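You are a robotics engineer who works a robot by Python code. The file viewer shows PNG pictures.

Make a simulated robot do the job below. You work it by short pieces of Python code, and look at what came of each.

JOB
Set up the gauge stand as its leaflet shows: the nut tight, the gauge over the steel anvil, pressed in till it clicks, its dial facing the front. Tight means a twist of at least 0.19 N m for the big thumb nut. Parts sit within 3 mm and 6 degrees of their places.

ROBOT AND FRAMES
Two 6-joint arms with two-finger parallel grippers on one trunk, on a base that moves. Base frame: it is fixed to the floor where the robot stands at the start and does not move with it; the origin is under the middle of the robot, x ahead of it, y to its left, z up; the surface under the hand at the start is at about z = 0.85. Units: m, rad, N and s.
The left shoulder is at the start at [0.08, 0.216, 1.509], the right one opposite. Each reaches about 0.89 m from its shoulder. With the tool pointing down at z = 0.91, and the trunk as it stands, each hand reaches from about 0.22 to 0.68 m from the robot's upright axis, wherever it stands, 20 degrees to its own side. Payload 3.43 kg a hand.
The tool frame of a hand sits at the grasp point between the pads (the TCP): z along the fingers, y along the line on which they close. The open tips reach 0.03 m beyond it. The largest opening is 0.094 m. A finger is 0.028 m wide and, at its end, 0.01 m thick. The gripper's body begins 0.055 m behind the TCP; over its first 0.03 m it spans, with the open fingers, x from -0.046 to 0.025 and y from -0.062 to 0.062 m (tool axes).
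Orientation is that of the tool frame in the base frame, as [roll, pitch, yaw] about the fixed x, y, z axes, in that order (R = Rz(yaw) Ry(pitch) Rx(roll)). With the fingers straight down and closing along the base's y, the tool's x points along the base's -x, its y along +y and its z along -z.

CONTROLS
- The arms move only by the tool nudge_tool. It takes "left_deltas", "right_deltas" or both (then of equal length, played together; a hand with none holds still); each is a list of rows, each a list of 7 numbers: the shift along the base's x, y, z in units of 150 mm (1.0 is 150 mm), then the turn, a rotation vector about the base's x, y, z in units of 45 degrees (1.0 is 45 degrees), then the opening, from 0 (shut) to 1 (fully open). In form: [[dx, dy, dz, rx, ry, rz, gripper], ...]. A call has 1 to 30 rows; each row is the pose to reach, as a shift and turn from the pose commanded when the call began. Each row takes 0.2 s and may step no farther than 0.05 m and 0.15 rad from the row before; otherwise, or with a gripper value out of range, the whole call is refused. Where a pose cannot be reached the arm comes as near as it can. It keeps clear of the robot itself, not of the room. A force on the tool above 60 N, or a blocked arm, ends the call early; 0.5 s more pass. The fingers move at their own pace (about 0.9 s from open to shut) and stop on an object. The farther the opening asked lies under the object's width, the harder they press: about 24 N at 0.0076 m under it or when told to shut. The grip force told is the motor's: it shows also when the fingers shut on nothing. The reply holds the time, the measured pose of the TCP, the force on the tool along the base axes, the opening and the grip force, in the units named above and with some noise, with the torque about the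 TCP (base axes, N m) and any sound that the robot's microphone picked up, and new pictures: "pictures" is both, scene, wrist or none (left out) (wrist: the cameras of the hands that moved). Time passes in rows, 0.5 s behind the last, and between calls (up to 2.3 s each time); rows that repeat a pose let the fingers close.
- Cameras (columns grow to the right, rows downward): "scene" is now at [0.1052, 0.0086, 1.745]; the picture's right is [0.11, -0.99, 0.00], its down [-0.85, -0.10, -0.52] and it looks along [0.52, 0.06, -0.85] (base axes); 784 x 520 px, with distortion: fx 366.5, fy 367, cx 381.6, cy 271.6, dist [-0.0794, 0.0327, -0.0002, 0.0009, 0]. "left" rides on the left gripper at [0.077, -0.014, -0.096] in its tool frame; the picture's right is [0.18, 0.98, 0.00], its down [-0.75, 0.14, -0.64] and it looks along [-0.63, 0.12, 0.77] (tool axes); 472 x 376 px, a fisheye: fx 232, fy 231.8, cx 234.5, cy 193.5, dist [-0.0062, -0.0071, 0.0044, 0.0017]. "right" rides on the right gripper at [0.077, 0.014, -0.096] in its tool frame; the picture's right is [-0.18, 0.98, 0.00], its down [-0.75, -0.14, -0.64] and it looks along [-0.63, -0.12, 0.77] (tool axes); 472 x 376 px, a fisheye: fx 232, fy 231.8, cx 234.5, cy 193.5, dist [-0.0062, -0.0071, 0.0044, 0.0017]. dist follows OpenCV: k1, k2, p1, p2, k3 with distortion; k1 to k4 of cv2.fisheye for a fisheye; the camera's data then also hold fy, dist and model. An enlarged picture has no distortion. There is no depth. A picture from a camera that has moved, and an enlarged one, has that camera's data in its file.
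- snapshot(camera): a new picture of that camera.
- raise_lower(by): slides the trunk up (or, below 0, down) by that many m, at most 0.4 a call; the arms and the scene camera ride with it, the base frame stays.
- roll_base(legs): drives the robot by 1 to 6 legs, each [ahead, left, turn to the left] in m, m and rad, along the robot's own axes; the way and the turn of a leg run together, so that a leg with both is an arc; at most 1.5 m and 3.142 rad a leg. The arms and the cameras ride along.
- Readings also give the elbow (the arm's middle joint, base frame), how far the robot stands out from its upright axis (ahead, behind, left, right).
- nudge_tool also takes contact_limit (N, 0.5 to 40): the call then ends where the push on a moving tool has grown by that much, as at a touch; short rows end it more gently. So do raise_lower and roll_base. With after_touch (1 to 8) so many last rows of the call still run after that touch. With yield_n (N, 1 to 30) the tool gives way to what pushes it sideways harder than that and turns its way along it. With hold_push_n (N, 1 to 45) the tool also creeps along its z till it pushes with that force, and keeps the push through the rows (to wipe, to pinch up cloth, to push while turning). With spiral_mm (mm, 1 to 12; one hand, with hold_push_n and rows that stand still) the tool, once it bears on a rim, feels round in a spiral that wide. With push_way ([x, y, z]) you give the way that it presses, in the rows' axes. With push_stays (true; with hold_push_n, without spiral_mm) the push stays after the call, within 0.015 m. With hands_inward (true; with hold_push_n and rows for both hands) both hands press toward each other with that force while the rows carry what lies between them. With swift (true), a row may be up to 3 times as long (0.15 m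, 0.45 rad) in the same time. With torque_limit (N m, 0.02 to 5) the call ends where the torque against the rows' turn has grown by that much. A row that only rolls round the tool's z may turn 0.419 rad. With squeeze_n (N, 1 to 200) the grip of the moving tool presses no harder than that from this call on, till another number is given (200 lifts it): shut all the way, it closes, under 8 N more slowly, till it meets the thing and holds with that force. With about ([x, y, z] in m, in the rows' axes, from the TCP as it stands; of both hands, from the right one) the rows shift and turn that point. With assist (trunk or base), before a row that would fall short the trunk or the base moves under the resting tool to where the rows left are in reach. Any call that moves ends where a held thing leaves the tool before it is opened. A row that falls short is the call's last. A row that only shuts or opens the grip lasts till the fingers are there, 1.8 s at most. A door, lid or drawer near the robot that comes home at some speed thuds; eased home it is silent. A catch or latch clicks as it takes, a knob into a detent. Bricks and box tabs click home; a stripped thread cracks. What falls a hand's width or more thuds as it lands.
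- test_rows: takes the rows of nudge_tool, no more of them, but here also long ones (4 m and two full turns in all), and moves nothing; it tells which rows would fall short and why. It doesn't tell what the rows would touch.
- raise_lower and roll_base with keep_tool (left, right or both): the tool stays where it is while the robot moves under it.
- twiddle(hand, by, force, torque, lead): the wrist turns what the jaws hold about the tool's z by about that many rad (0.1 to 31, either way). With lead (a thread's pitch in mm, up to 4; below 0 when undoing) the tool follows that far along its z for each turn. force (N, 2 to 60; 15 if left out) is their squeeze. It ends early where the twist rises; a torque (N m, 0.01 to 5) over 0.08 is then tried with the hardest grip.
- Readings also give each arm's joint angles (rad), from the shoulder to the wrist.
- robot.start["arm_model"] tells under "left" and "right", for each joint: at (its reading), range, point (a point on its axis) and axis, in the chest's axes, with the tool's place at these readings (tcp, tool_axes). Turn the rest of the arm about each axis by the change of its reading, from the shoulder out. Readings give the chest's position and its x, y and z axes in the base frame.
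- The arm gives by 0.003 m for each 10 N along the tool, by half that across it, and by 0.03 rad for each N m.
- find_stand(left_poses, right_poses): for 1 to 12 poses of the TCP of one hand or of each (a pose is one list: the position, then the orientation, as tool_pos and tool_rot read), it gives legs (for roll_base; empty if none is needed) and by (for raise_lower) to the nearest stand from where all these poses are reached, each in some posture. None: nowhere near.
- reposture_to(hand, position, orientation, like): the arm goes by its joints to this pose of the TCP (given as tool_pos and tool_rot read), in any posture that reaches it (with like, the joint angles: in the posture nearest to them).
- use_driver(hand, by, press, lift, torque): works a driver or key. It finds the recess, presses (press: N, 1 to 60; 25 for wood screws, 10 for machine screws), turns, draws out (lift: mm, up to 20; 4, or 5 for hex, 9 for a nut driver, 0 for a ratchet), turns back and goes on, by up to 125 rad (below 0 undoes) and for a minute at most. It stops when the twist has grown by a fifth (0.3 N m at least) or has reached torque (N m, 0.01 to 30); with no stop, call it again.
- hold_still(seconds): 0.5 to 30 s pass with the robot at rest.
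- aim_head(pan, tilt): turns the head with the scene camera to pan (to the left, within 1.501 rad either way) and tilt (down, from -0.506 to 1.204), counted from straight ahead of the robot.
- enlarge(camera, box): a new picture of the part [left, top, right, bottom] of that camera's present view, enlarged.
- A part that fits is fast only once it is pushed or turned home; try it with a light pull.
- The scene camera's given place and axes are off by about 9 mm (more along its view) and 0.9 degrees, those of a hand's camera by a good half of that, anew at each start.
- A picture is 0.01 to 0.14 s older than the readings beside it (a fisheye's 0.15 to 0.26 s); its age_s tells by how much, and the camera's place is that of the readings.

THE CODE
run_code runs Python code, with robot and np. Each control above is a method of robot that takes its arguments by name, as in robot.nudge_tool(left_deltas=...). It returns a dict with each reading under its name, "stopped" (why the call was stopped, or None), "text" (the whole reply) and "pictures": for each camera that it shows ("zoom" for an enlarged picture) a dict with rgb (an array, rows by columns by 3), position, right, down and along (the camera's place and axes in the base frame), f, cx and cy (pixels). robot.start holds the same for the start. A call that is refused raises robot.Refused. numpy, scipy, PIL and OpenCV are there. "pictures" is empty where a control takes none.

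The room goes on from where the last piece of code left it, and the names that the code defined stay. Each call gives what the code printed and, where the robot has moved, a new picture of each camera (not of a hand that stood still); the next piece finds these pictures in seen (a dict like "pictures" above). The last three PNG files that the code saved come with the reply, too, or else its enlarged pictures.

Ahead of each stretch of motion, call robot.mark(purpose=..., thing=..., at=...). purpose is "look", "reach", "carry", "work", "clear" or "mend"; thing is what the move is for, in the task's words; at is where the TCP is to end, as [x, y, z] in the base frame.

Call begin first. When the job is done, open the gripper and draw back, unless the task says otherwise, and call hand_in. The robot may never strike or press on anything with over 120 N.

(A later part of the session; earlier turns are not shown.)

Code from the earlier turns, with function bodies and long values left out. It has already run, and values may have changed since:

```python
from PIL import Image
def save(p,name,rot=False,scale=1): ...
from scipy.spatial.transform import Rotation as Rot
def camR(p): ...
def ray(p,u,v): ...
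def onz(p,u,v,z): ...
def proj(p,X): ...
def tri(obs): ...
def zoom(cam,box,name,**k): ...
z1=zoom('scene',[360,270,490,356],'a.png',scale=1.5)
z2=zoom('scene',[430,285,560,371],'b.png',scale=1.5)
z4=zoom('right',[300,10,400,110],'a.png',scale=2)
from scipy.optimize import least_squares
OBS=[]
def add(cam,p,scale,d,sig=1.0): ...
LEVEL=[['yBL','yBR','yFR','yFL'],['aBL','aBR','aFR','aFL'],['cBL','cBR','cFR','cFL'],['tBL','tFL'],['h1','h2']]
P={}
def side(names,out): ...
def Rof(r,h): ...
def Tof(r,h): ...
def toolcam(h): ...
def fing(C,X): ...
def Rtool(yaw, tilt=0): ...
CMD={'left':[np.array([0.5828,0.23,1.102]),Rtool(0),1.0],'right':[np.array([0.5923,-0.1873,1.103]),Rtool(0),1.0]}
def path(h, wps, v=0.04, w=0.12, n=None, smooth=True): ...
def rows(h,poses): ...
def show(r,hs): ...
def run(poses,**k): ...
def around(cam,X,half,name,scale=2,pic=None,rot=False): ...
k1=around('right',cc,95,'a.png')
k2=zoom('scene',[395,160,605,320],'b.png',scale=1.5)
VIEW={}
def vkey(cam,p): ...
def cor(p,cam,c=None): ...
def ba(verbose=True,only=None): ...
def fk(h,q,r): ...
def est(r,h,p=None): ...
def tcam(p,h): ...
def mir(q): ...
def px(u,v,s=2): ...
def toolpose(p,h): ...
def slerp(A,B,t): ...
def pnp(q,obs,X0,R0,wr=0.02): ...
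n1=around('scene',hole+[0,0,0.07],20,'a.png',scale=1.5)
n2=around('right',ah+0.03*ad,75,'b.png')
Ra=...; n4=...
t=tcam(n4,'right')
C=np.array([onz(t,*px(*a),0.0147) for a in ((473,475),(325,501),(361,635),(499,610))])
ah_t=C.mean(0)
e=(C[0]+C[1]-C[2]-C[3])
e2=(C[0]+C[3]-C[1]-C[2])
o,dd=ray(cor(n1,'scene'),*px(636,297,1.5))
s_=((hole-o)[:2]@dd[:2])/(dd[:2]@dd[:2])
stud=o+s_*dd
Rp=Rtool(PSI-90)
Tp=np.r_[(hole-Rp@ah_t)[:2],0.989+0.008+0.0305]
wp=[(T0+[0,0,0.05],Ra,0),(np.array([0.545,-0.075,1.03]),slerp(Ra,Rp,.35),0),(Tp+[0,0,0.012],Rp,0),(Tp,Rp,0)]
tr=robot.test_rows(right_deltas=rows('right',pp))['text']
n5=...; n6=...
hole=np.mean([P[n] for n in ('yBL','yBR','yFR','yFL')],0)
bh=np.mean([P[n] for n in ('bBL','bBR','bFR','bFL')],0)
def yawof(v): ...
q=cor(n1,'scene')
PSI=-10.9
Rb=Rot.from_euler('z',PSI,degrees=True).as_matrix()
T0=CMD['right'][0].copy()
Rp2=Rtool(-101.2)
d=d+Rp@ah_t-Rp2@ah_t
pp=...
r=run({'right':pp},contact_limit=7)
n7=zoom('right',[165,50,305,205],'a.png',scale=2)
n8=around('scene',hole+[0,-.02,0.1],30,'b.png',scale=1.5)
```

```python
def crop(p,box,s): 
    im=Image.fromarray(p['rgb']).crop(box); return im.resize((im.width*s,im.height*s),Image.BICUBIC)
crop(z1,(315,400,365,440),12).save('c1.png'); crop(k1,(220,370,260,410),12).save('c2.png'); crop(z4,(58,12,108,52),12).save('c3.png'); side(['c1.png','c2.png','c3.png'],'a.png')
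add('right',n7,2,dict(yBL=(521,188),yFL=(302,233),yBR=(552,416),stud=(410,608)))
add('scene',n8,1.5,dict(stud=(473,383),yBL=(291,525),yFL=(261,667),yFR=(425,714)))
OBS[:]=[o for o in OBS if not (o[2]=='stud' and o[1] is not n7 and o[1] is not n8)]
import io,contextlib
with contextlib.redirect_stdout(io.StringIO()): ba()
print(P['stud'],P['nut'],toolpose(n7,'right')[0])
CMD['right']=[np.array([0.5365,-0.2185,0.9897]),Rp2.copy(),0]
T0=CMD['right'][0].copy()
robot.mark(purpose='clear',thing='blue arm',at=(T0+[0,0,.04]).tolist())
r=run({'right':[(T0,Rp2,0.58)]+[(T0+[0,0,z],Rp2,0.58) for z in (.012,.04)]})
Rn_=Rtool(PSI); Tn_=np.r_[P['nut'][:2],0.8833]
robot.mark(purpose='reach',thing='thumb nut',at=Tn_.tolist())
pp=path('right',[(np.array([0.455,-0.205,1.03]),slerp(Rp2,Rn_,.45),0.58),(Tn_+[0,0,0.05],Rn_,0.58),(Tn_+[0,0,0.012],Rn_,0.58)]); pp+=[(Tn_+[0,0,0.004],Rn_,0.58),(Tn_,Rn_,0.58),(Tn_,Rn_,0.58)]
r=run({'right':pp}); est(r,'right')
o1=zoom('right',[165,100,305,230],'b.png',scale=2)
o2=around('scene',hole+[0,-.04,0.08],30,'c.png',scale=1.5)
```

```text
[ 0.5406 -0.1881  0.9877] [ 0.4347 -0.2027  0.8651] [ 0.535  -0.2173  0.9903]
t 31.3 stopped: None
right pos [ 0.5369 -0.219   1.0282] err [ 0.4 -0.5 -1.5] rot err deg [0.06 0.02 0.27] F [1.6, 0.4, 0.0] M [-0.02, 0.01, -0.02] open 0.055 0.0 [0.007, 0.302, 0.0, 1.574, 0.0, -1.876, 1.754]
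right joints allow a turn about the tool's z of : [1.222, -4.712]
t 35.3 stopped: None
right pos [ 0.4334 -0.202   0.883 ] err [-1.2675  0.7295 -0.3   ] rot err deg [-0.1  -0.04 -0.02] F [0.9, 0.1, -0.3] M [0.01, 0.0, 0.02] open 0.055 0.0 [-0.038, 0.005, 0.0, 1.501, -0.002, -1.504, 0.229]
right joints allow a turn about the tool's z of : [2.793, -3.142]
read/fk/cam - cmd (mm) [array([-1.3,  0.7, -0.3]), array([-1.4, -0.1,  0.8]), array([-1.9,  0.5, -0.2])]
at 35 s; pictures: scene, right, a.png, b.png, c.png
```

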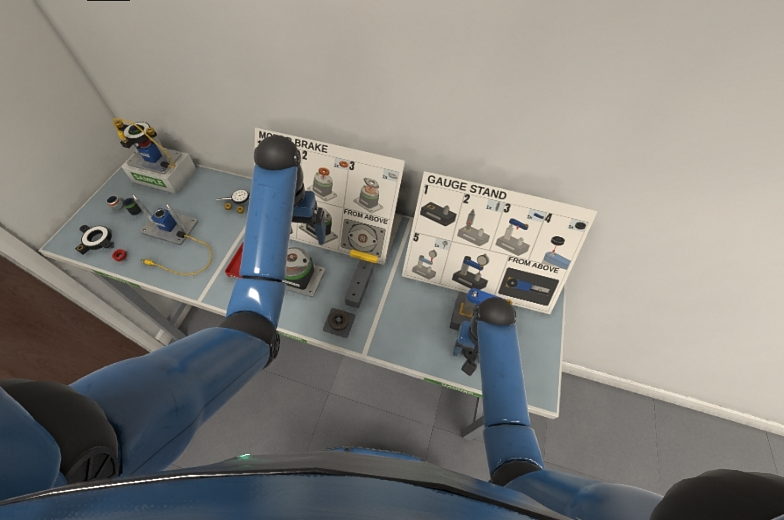

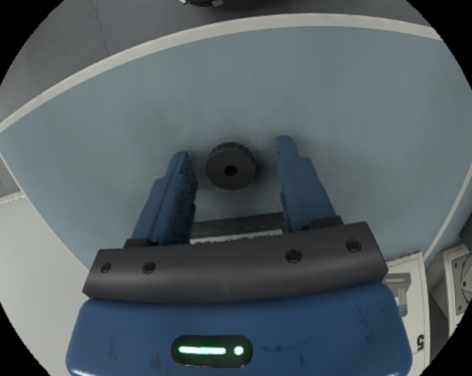

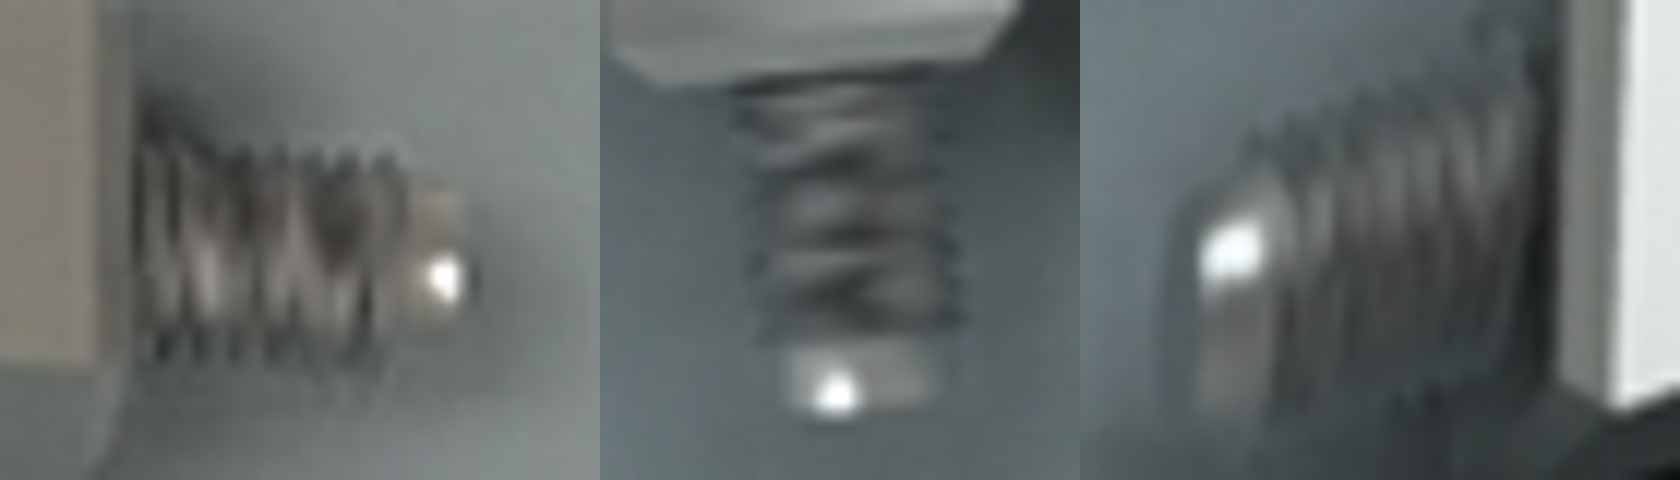

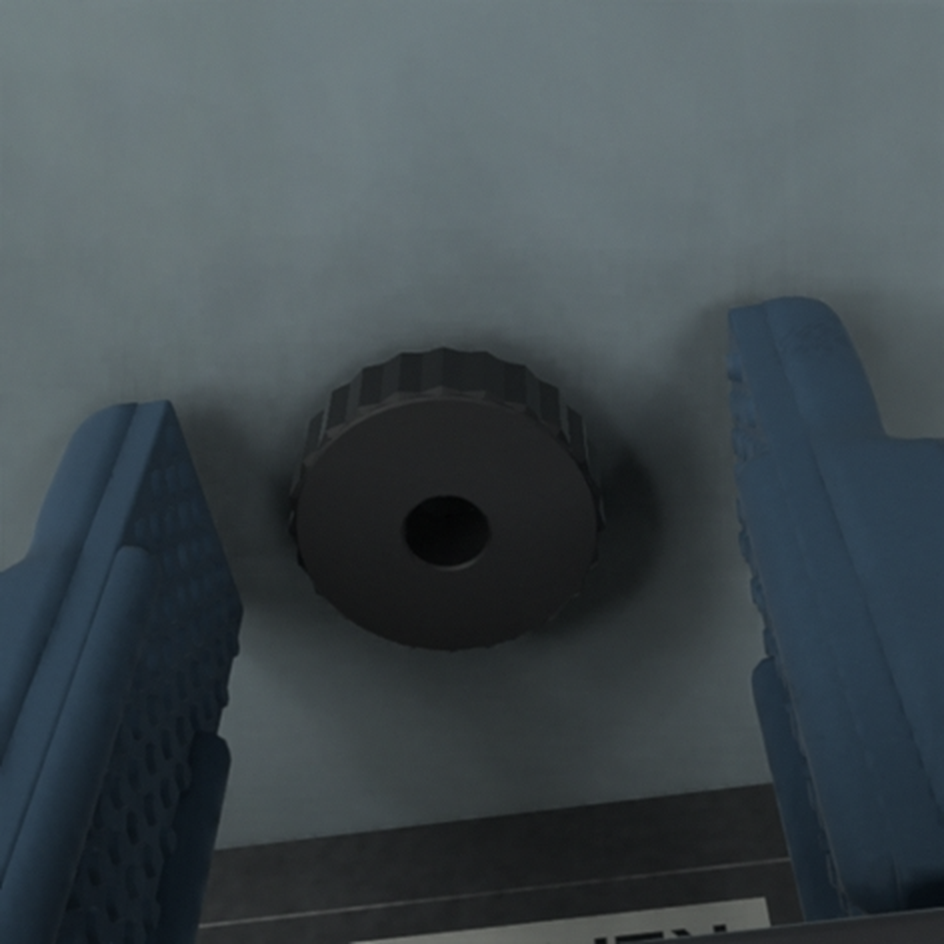

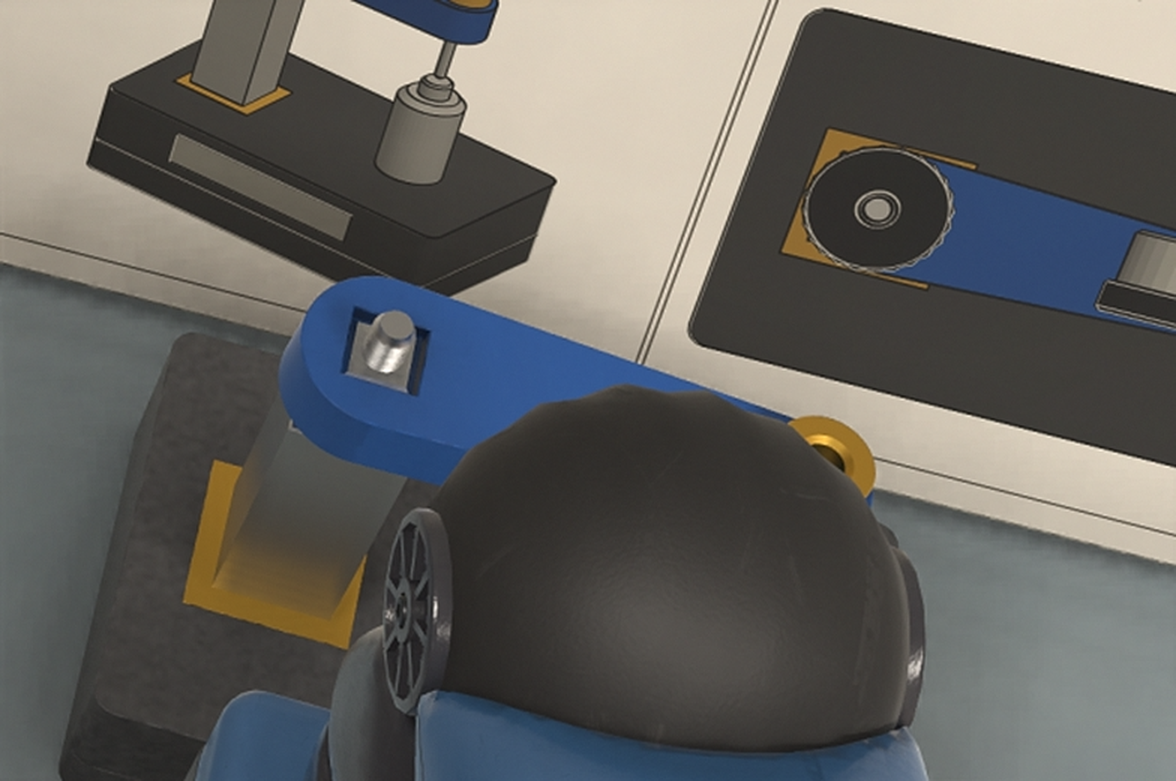

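```python
t=tcam(o1,'right')
for z in (0.018,0.019,0.020,0.021): print(z,onz(t,*px(446,532),z),np.linalg.norm(onz(t,*px(289,525),z)-onz(t,*px(607,520),z)))
q=cor(z2,'scene'); print('dia scene',np.linalg.norm(onz(q,*px(297,600,1.5),.861)-onz(q,*px(416,605,1.5),.863)))
print(onz(cor(o1,'right'),*px(446,532),0.8645),tri([(cor(o1,'right'),*px(446,532)),(cor(n5,'right'),*px(41,505))]))
# pad tip corners for reference
print([onz(t,*px(*a),0.0307) for a in ((168,401),(729,309),(243,608))])
# knurl front edge: top and bottom
c=onz(t,*px(446,532),0.019)
for a in ((441,390),(443,348)):
    o,dd=ray(t,*px(*a)); print(o+dd*(c[0]+.0148-o[0])/dd[0])
```

```text
0.018 [ 0.0014 -0.0019  0.018 ] 0.031183138586971405
0.019 [ 0.0008 -0.002   0.019 ] 0.031449075198345555
0.02 [ 0.0001 -0.0021  0.02  ] 0.03171501180971971
0.021 [-0.0005 -0.0023  0.021 ] 0.03198094842109386
dia scene 0.03335998239013351
[ 0.4313 -0.2038  0.8645] (array([ 0.4329, -0.2041,  0.8618]), [0.0005, 0.0005])
[array([ 0.0138, -0.0286,  0.0307]), array([0.0139, 0.0284, 0.0307]), array([-0.0131, -0.0283,  0.0307])]
[0.0156 0.0003 0.0204]
[0.0156 0.0003 0.0289]
at 35 s; pictures: none, as the robot has not moved
```

```python
q=cor(k2,'scene'); Xp=Rb[:,0]; Yp=Rb[:,1]
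br=onz(q,*px(824,751,1.5),0.855); o,dd=ray(q,*px(1061,251,1.5)); trr=o+dd*((br-o)@Yp)/(dd@Yp); print('leaflet rel. to column',Rb.T@(br-hole),Rb.T@(trr-hole))
T0=CMD['right'][0].copy()
r=run({'right':[(T0,Rn_,0.0)]})
o3=zoom('right',[165,100,305,230],'c.png',scale=2)
Ts=np.array([0.5413,-0.1888,1.0265])
robot.mark(purpose='carry',thing='thumb nut',at=[0.540,-0.188,1.018])
pp=path('right',[(T0+[0.005,0,0.11],Rn_,0),(np.array([0.475,-0.197,1.042]),Rn_,0),(Ts+[0,0,0.012],Rn_,0),(Ts,Rn_,0)],v=0.035); pp+=[pp[-1]]*2
r=run({'right':pp}); est(r,'right')
o4=zoom('right',[165,60,305,215],'a.png',scale=2)
o5=around('scene',hole+[0,-.02,0.1],30,'b.png',scale=1.5)
```

```text
leaflet rel. to column [ 0.077  -0.2282 -0.0354] [ 0.2358 -0.2282  0.2157]
t 36.5 stopped: None
right pos [ 0.4315 -0.2029  0.8836] err [-3.1675 -0.1705  0.3   ] rot err deg [-0.1  -0.04 -0.02] F [-0.5, 0.0, 0.5] M [0.0, -0.01, 0.03] open 0.0298 23.9 [-0.038, 0.003, 0.0, 1.503, -0.002, -1.506, 0.229]
left_mean force : [-0.04, -0.09, 0.26]
right_mean force : [0.02, 0.06, 0.07]
right joints allow a turn about the tool's z of : [2.793, -3.142]
t 39.0 stopped: None
right pos [ 0.5409 -0.1882  1.0251] err [-0.4  0.6 -1.4] rot err deg [-0.1  -0.04 -0.02] F [0.5, -0.6, -0.5] M [-0.01, -0.02, 0.0] open 0.0298 24.2 [-0.059, 0.312, 0.0, 1.552, -0.002, -1.862, 0.25]
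left_mean force : [0.07, -0.34, 0.29]
right_mean force : [0.09, 0.08, -0.48]
right joints allow a turn about the tool's z of : [2.618, -3.142]
read/fk/cam - cmd (mm) [array([-0.4,  0.6, -1.4]), array([-0.9, -0.3,  0.3]), array([-0.2, -0.2,  1. ])]
at 39 s; pictures: scene, right, c.png, a.png, b.png
```

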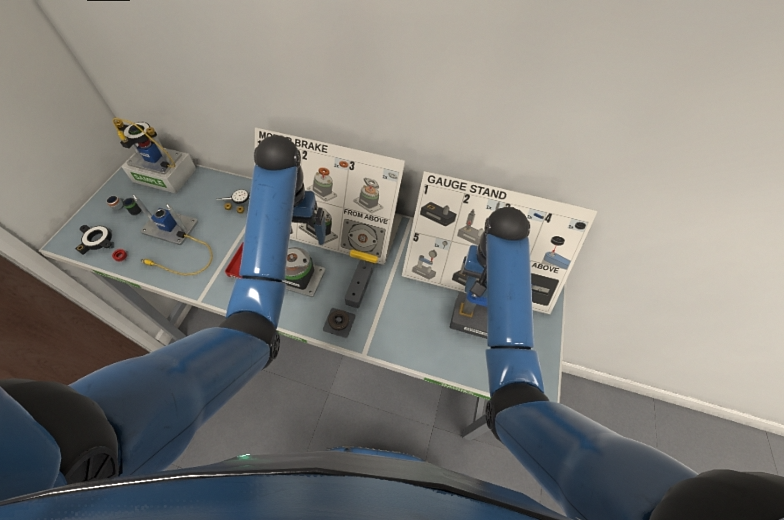

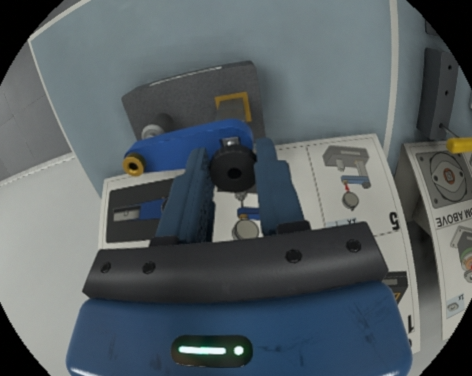

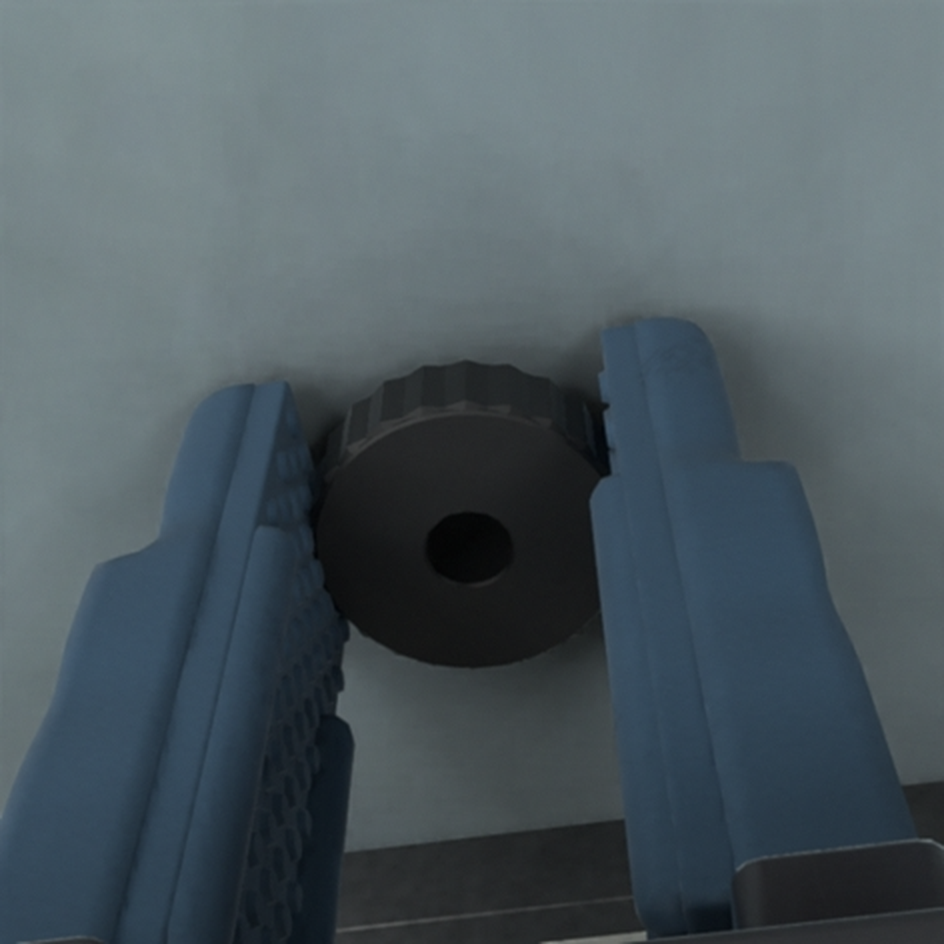

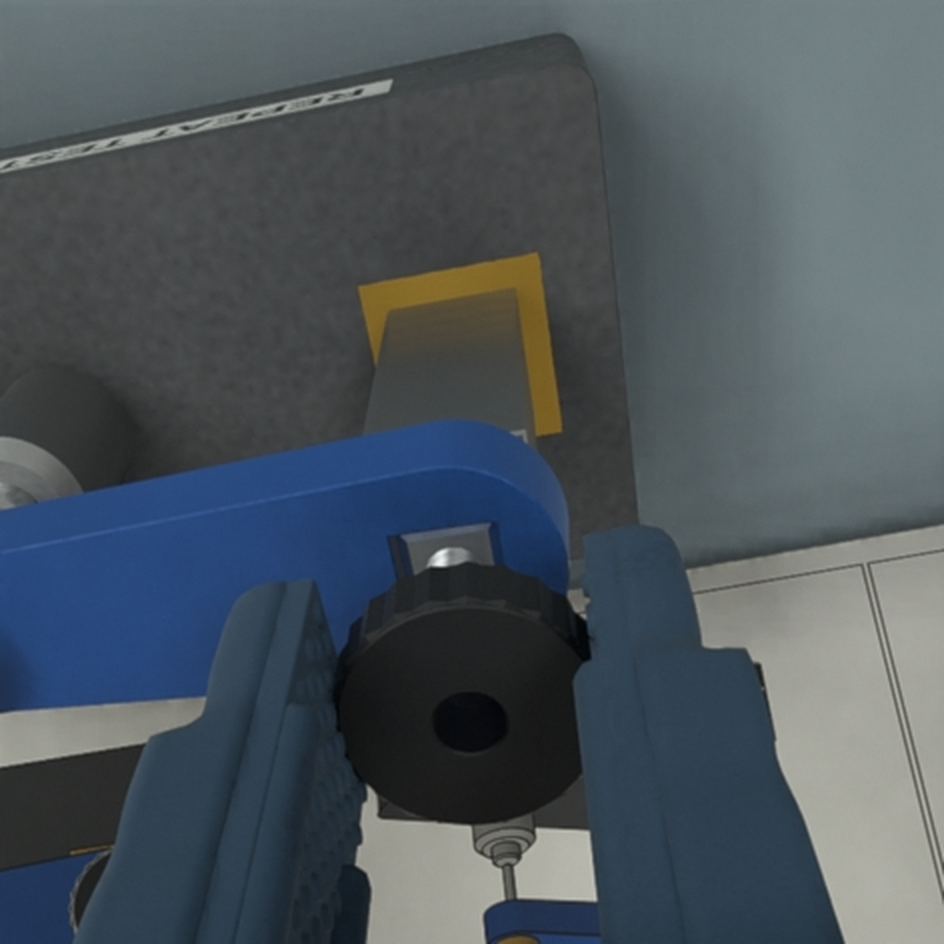

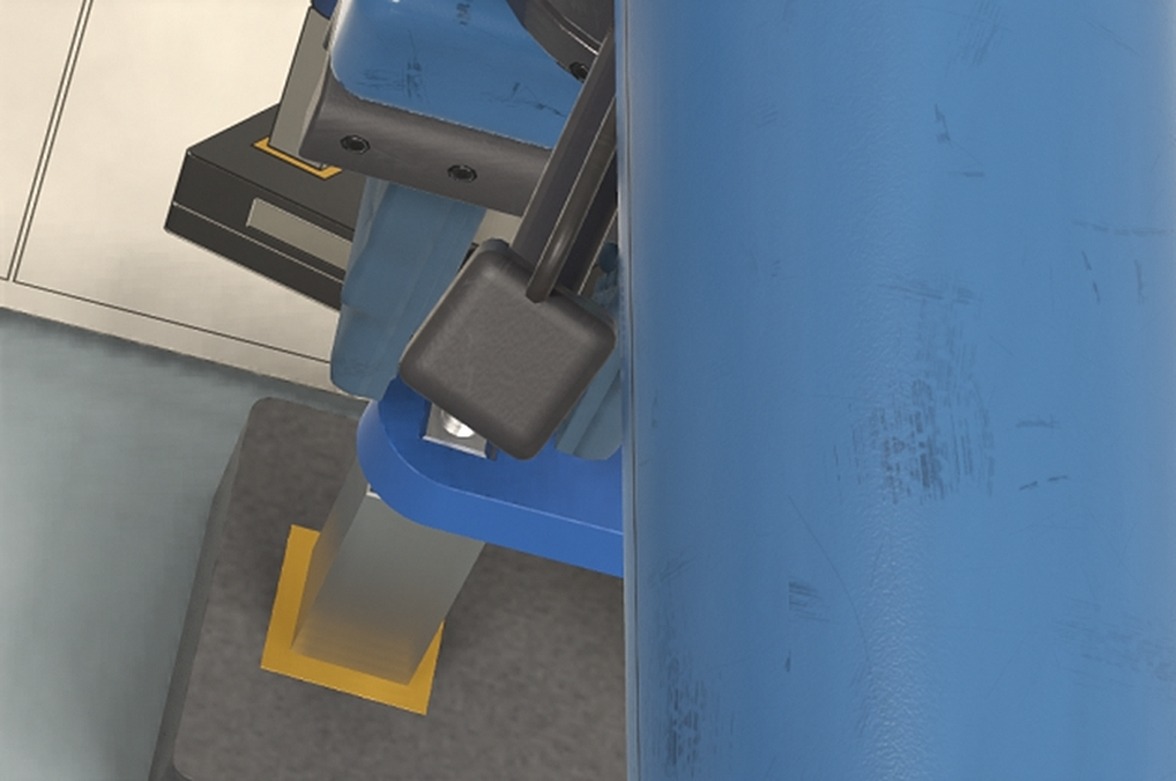

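```python
o6=zoom('right',[105,135,165,195],'a.png',scale=2)
add('right',o4,2,dict(yFL=(539,252),yFR=(358,286),yBL=(562,433),eFL=(496,521),eFR=(388,536)))
add('scene',o2,1.5,dict(eFL=(342,375),eFR=(419,395),yBL=(214,461),yFL=(184,602),yFR=(349,649)))
LEVEL.append(['eFL','eFR'])
add('right',o1,2,dict(nut=(446,532)))
ba(only=['eFL','eFR','nut','stud'])
hole=np.mean([P[n] for n in ('yBL','yBR','yFR','yFL')],0)
print('stud now',onz(cor(o2,'scene'),*px(396,326,1.5),0.9873),hole,(P['eFL']+P['eFR'])/2+0.0073*Xp)
To1=toolpose(o1,'right')[0]; zn=To1[2]-P['nut'][2]; nut_t=onz(tcam(o3,'right'),*px(469,548),zn); print('nut in tool',nut_t,onz(tcam(o4,'right'),*px(470,723),zn))
Tn,Rn=toolpose(o4,'right'); print(Tn,'nut now',Tn+Rn@nut_t)
```

```text
scene [ 0.0053  0.0035 -0.0003  0.0012  0.02   -0.0109] [0.0022 0.0028 0.0019 0.0029 0.0023 0.0023]
left [-0.0021  0.0032 -0.0019 -0.0035  0.0011 -0.0018] [0.0005 0.0007 0.0007 0.0032 0.0023 0.0023]
right [ 0.0003  0.0015 -0.0034  0.0113  0.0017 -0.0099] [0.0004 0.0005 0.0006 0.0021 0.0018 0.002 ]
left [0.505  0.2157 1.1989] [ 0.0003  0.0002  0.0001 -0.0003  0.0003 -0.    ]
right [ 0.3598 -0.1734  0.979 ] [ 0.0013  0.0019  0.0001 -0.0006  0.0005  0.    ]
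right [ 0.3971 -0.1431  0.9837] [-0.0004 -0.0011  0.0002  0.0003 -0.0002  0.0001]
right [ 0.3979 -0.1457  0.9501] [-0.0008 -0.0002 -0.0014  0.0004 -0.0004 -0.0005]
right [ 0.462  -0.0302  1.008 ] [ 0.0004  0.0005 -0.0009 -0.0003  0.0004  0.0002]
right [ 0.4681 -0.1602  1.1234] [ 0.0008 -0.0009  0.0001  0.0007  0.0002 -0.0006]
right [ 0.5156 -0.1711  1.1986] [-0.0014 -0.0003 -0.0004  0.0005 -0.0006  0.0002]
right [ 0.5607 -0.1429  1.1222] [ 0.0012 -0.0004 -0.0005  0.0008  0.0005  0.0001]
right [ 0.5648 -0.145   1.0861] [-0.0009  0.0002 -0.0001 -0.0005 -0.0003 -0.0001]
scene [0.1047 0.0086 1.7451] [ 0.      0.0001  0.     -0.0002  0.0001 -0.0001]
scene [0.1049 0.0085 1.745 ] [ 0.     -0.0001 -0.0002  0.0002 -0.0001  0.0004]
scene [0.1052 0.0086 1.745 ] [ 0.      0.      0.0001 -0.0001 -0.0002 -0.0004]
scene [0.1052 0.0088 1.745 ] [-0.0002  0.0002  0.0002  0.0002  0.0002 -0.0003]
scene [0.1053 0.0086 1.745 ] [ 0.0001 -0.0001 -0.0001 -0.     -0.      0.0001]
scene [0.1057 0.0084 1.745 ] [ 0.0001 -0.     -0.      0.      0.0004 -0.0001]
eFL [ 0.5333 -0.1812  0.977 ] [0.0013 0.0007 0.0026]
eFR [ 0.5305 -0.1953  0.9771] [0.0013 0.0008 0.0026]
nut [ 0.4343 -0.2034  0.8647] [0.0005 0.0006 0.0008]
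stud [ 0.5405 -0.1889  0.9874] [0.0005 0.0005 0.0008]
rms 0.5322402826590705 []
stud now [ 0.5389 -0.1888  0.9873] [ 0.5396 -0.189   0.8898] [ 0.5391 -0.1896  0.9771]
nut in tool [-0.0022 -0.0001  0.0195] [-0.0023 -0.0001  0.0195]
[ 0.5406 -0.1878  1.0267] nut now [ 0.5427 -0.1884  1.0072]
at 39 s; pictures: a.png
```

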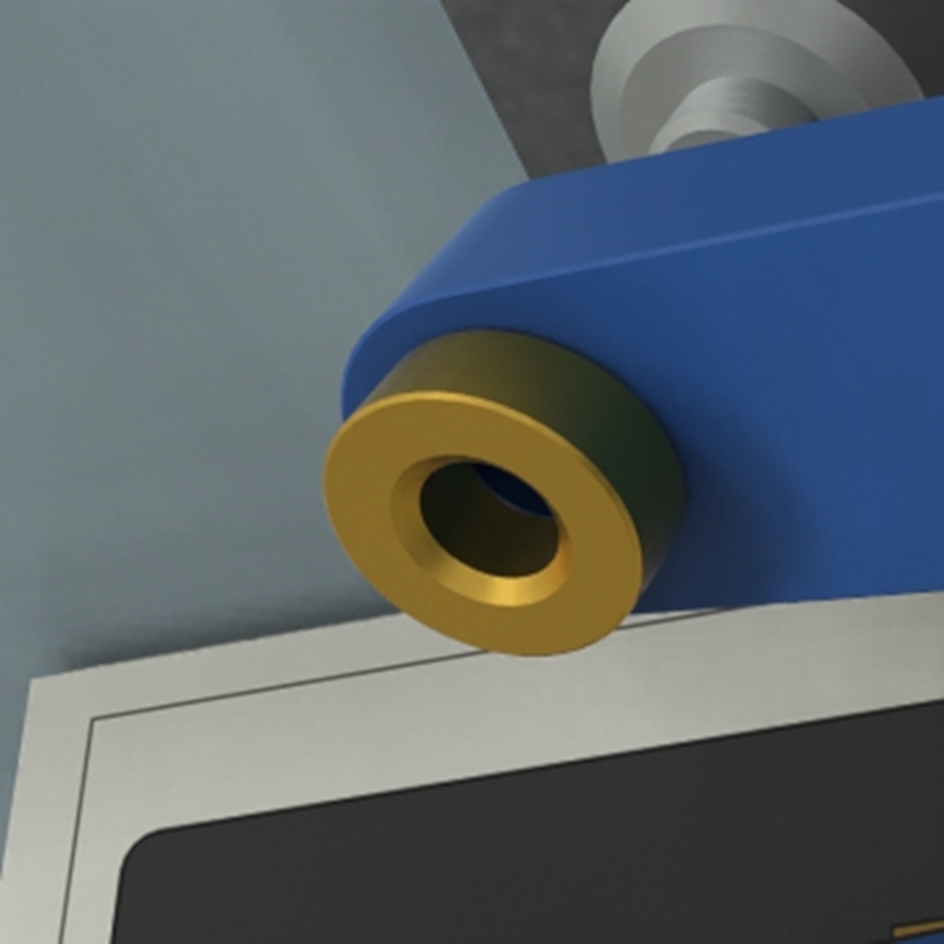

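```python
T0=CMD['right'][0].copy(); d=np.array([-0.0033,-0.0006,0])
pp=[(T0+d*0.8+[0,0,-.001],Rn_,0)]+[(T0+d+[0,0,-z],Rn_,0) for z in (.003,.0045,.006,.0075,.009,.0105,.012,.0135)]
r=run({'right':pp},contact_limit=4); print(est(r,'right'))
o7=zoom('right',[165,60,305,215],'a.png',scale=2)
o8=around('scene',hole+[0,-.02,0.1],30,'b.png',scale=1.5)
```

```text
t 41.2 stopped: stopped in row 9 (right hand): the force on the tool changed by as much as was asked; the commanded pose now lies on the row's line, as far along as the tool got
right pos [ 0.5387 -0.1898  1.0185] err [0. 0. 0.] rot err deg [0. 0. 0.] F [-1.0, 0.4, 0.0] M [-0.03, 0.0, -0.02] open 0.0298 23.5 [-0.058, 0.302, 0.0, 1.545, 0.0, -1.845, 0.248]
right joints allow a turn about the tool's z of : [2.618, -3.142]
stopped in row 9 (right hand) : the force on the tool changed by as much as was asked; the commanded pose now lies on the row's line, as far along as the tool got
read/fk/cam - cmd (mm) [array([0., 0., 0.]), array([-0.1,  0.4,  1.3]), array([-0.6,  0.5,  0.5])]
[ 0.5385 -0.1895  1.0191]
at 41 s; pictures: scene, right, a.png, b.png
```

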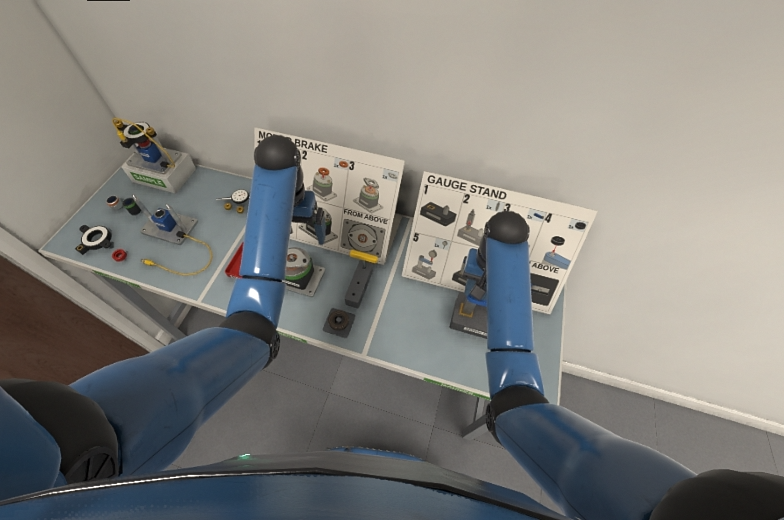

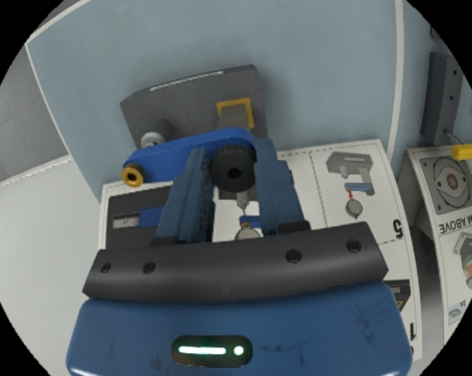

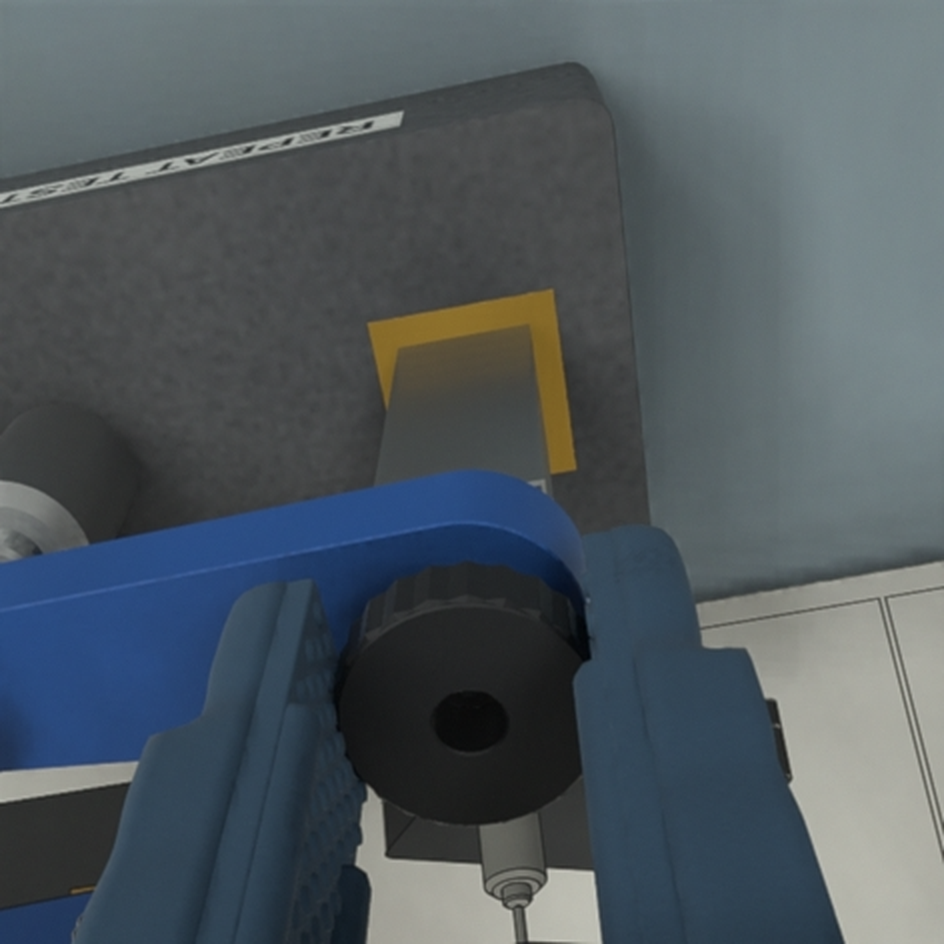

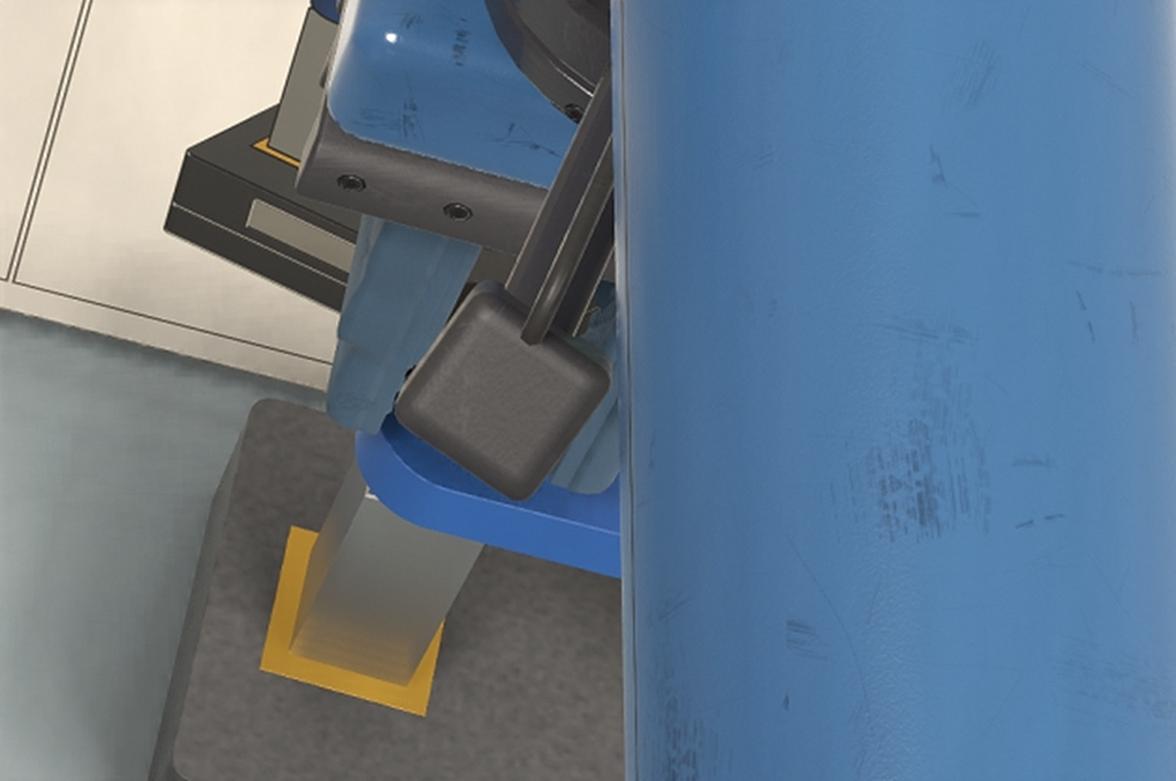

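```python
def locate(p,cam,d,scale=2):
    # refit only this view's position from known points
    k=vkey(cam,p); VIEW[k]=np.zeros(6)
    def res(x):
        VIEW[k]=np.r_[x,0,0,0]; q=cor(p,cam)
        return np.r_[(proj(q,[P[n] for n in d])-np.array([px(*d[n],scale) for n in d])).ravel()/0.5,x/0.002]
    s=least_squares(res,np.zeros(3),x_scale=.001); VIEW[k]=np.r_[s.x,0,0,0]; return s.x,s.fun.round(1)
print(locate(o7,'right',dict(yFL=(553,288),yFR=(367,323),yBL=(577,470))))
Tn,Rn=toolpose(o7,'right'); print(Tn,Tn+Rn@nut_t)
T0=np.array([0.5385,-0.1895,1.019]); CMD['right']=[T0,Rn_.copy(),0]
e_t=np.array([-0.0018,0,0]); c0=T0+Rn_@e_t
pp=[]
for a in np.r_[0,np.linspace(0.08,2.4,17)]:
    R=Rot.from_euler('z',-a).as_matrix()@Rn_; pp.append((c0-R@e_t,R,0))
robot.mark(purpose='work',thing='thumb nut',at=[0.540,-0.189,1.009])
r=run({'right':pp},hold_push_n=4,torque_limit=0.25); print(est(r,'right')); Rlast=pp[-1][1]
o9=zoom('right',[165,60,305,215],'a.png',scale=2)
o10=around('scene',hole+[0,-.01,0.1],20,'b.png',scale=1.5)
```

```text
(array([-0.0001, -0.0033,  0.0016]), array([ 0.4,  0.8, -0. , -0.1, -0.4, -1. , -0. , -1.6,  0.8]))
[ 0.5367 -0.1888  1.0157] [ 0.5388 -0.1894  0.9962]
t 45.3 stopped: None
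right pos [ 0.5418 -0.189   1.0155] err [0. 0. 0.] rot err deg [0. 0. 0.] F [1.0, -0.3, 4.6] M [-0.17, -0.09, 0.06] open 0.0298 23.9 [-0.058, 0.304, 0.0, 1.529, 0.0, -1.826, 2.653]
right joints allow a turn about the tool's z of : [0.349, -5.585]
read/fk/cam - cmd (mm) [array([0., 0., 0.]), array([-1.1, -0.1,  0.2]), array([-0.9,  0.9, -0.5])]
[ 0.5411 -0.1887  1.0154]
at 45 s; pictures: scene, right, a.png, b.png
```

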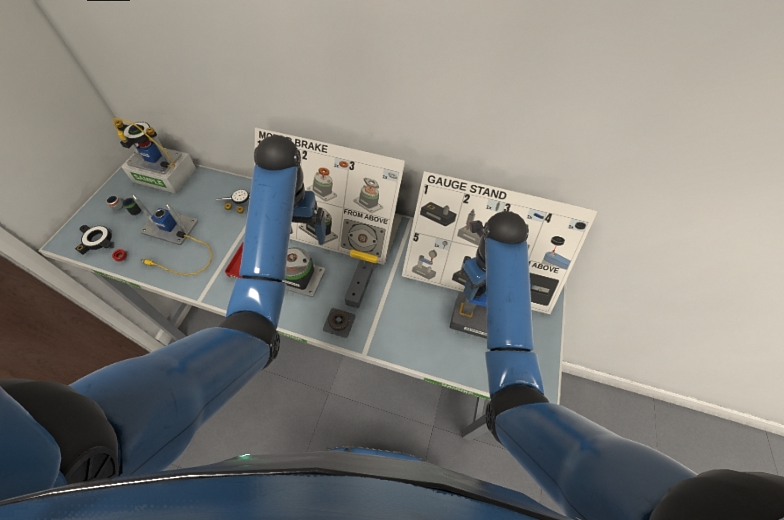

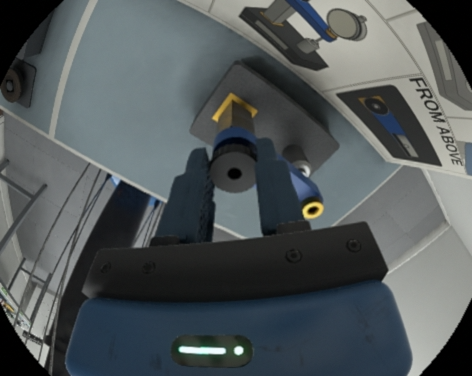

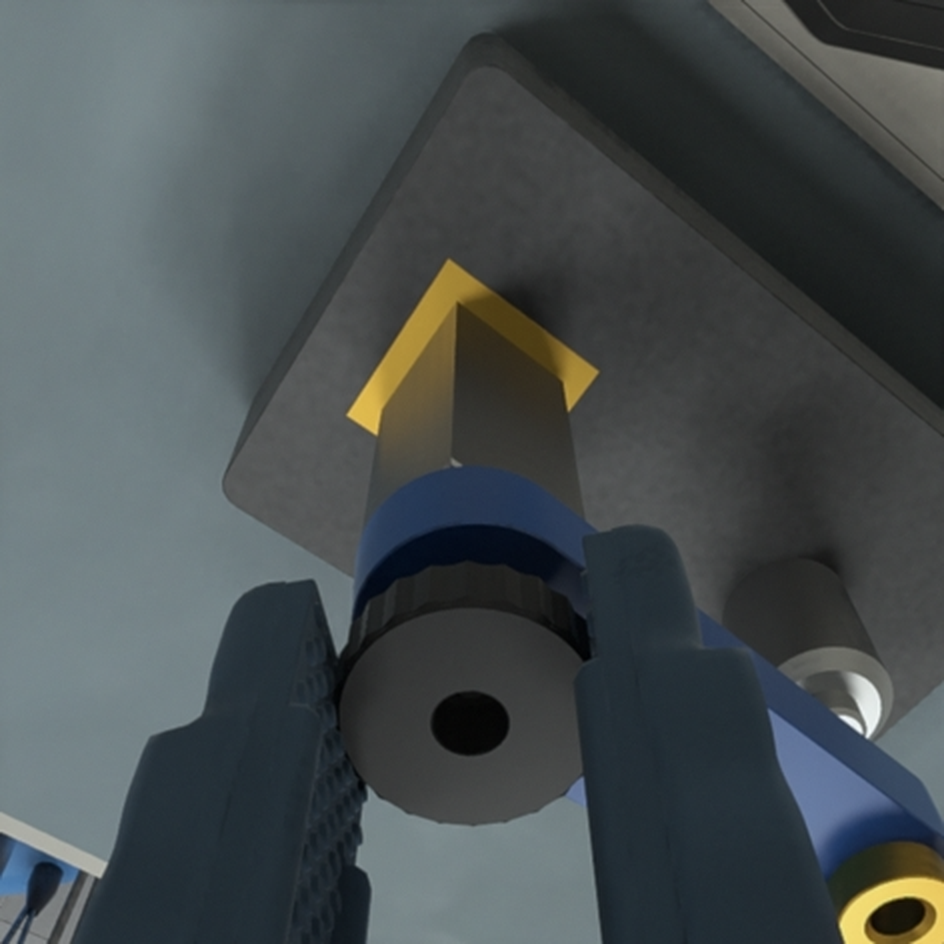

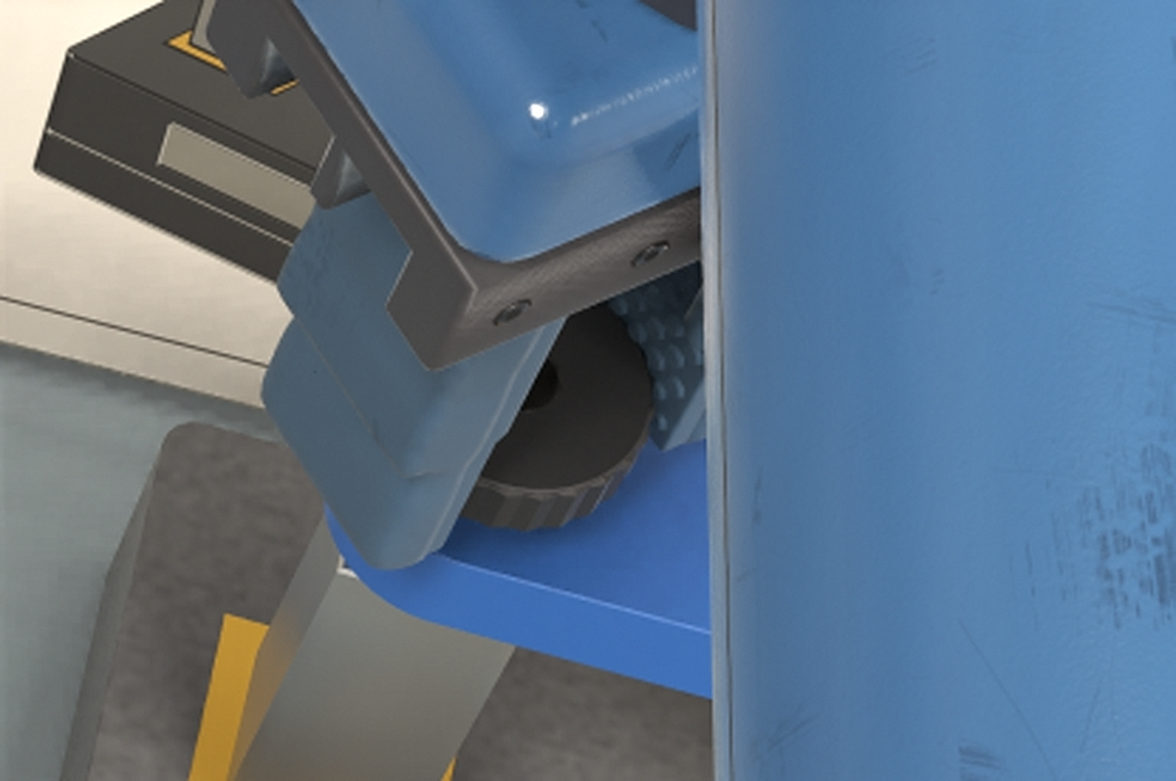

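```python
print(locate(o9,'right',dict(yBL=(449,259),yFL=(346,415),yBR=(600,373))))
Tn,Rn=toolpose(o9,'right'); print(Tn,Tn+Rn@nut_t)
T0=np.array([0.5411,-0.1887,1.0144]); CMD['right']=[T0,Rlast.copy(),0]
T1=T0+Rlast@np.array([-0.002,0,0])+[0,0,0.001]
pp=[(T0,Rlast,0.43),(T1,Rot.from_euler('z',0.1).as_matrix()@Rlast,0.43)]+[(T1,Rot.from_euler('z',a).as_matrix()@Rlast,0.43) for a in np.linspace(0.4,3.0,8)]
r=run({'right':pp}); print(est(r,'right'))
p1=zoom('right',[165,60,305,215],'c.png',scale=2)
r=robot.twiddle(hand='right',by=12.5,force=12,torque=0.28,lead=1.25); print(r['text'])
p2=zoom('right',[165,60,305,215],'a.png',scale=2)
p3=around('scene',hole+[0,-.01,0.1],20,'b.png',scale=1.5)
```

```text
(array([-0.0006,  0.0008,  0.0003]), array([-5.4,  1.4,  4.7,  7.4,  1. , -8.6, -0.3,  0.4,  0.2]))
[ 0.54   -0.1878  1.0152] [ 0.5382 -0.1888  0.9957]
t 48.2 stopped: None
right pos [ 0.5387 -0.1891  1.0156] err [-0.6964  0.6477  0.2   ] rot err deg [0.06 0.09 0.11] F [1.0, 0.3, 0.6] M [0.0, -0.03, 0.05] open 0.0401 0.0 [-0.061, 0.305, 0.0, 1.529, 0.0, -1.833, -0.353]
right joints allow a turn about the tool's z of : [3.316, -2.618]
read/fk/cam - cmd (mm) [array([-0.7,  0.6,  0.2]), array([0.1, 2. , 0.9]), array([-0.6,  3.1,  0.4])]
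[ 0.539  -0.1878  1.0159]
t: 80.8
left_tool_pos: [0.5824, 0.2291, 1.1018]
left_tool_rot: [3.141, 0.004, 3.141]
left_force: [-0.3, 0.3, 0.2]
left_mean force: [0.36, -0.04, 0.26]
left_torque: [-0.04, 0.01, 0.02]
left_opening: 0.0942
left_gripper_force: 0.1
left_joint angles: [0.028, 0.478, 0.0, 1.534, 0.0, -2.011, -0.028]
left_elbow: [0.2805, 0.2219, 1.2036]
right_tool_pos: [0.5407, -0.1904, 1.0133]
right_tool_rot: [3.137, -0.013, -2.667]
right_force: [-0.8, -0.2, 1.2]
right_mean force: [-0.03, -0.09, -1.01]
right_torque: [-0.03, 0.02, -0.02]
right_opening: 0.0476
right_gripper_force: 0.1
right_joint angles: [-0.056, 0.314, 0.0, 1.506, -0.002, -1.836, -0.419]
right_elbow: [0.2274, -0.2094, 1.1749]
trunk travel left (down, up): [-0.84, 0.0]
robot x, y, heading: [0.0009, -0.0029, 0.004]
stands out: [0.629, 0.332, 0.305, 0.304]
chest position: [-0.0001, -0.0002, 1.5087]
chest axes: [[1.0, 0.0, 0.0], [0.0, 1.0, 0.0], [0.0, 0.0, 1.0]]
head pan, tilt: [0.115, 1.019]
fingers rolled: 12.497
strokes: 6
at 81 s; pictures: scene, right, c.png, a.png, b.png
```

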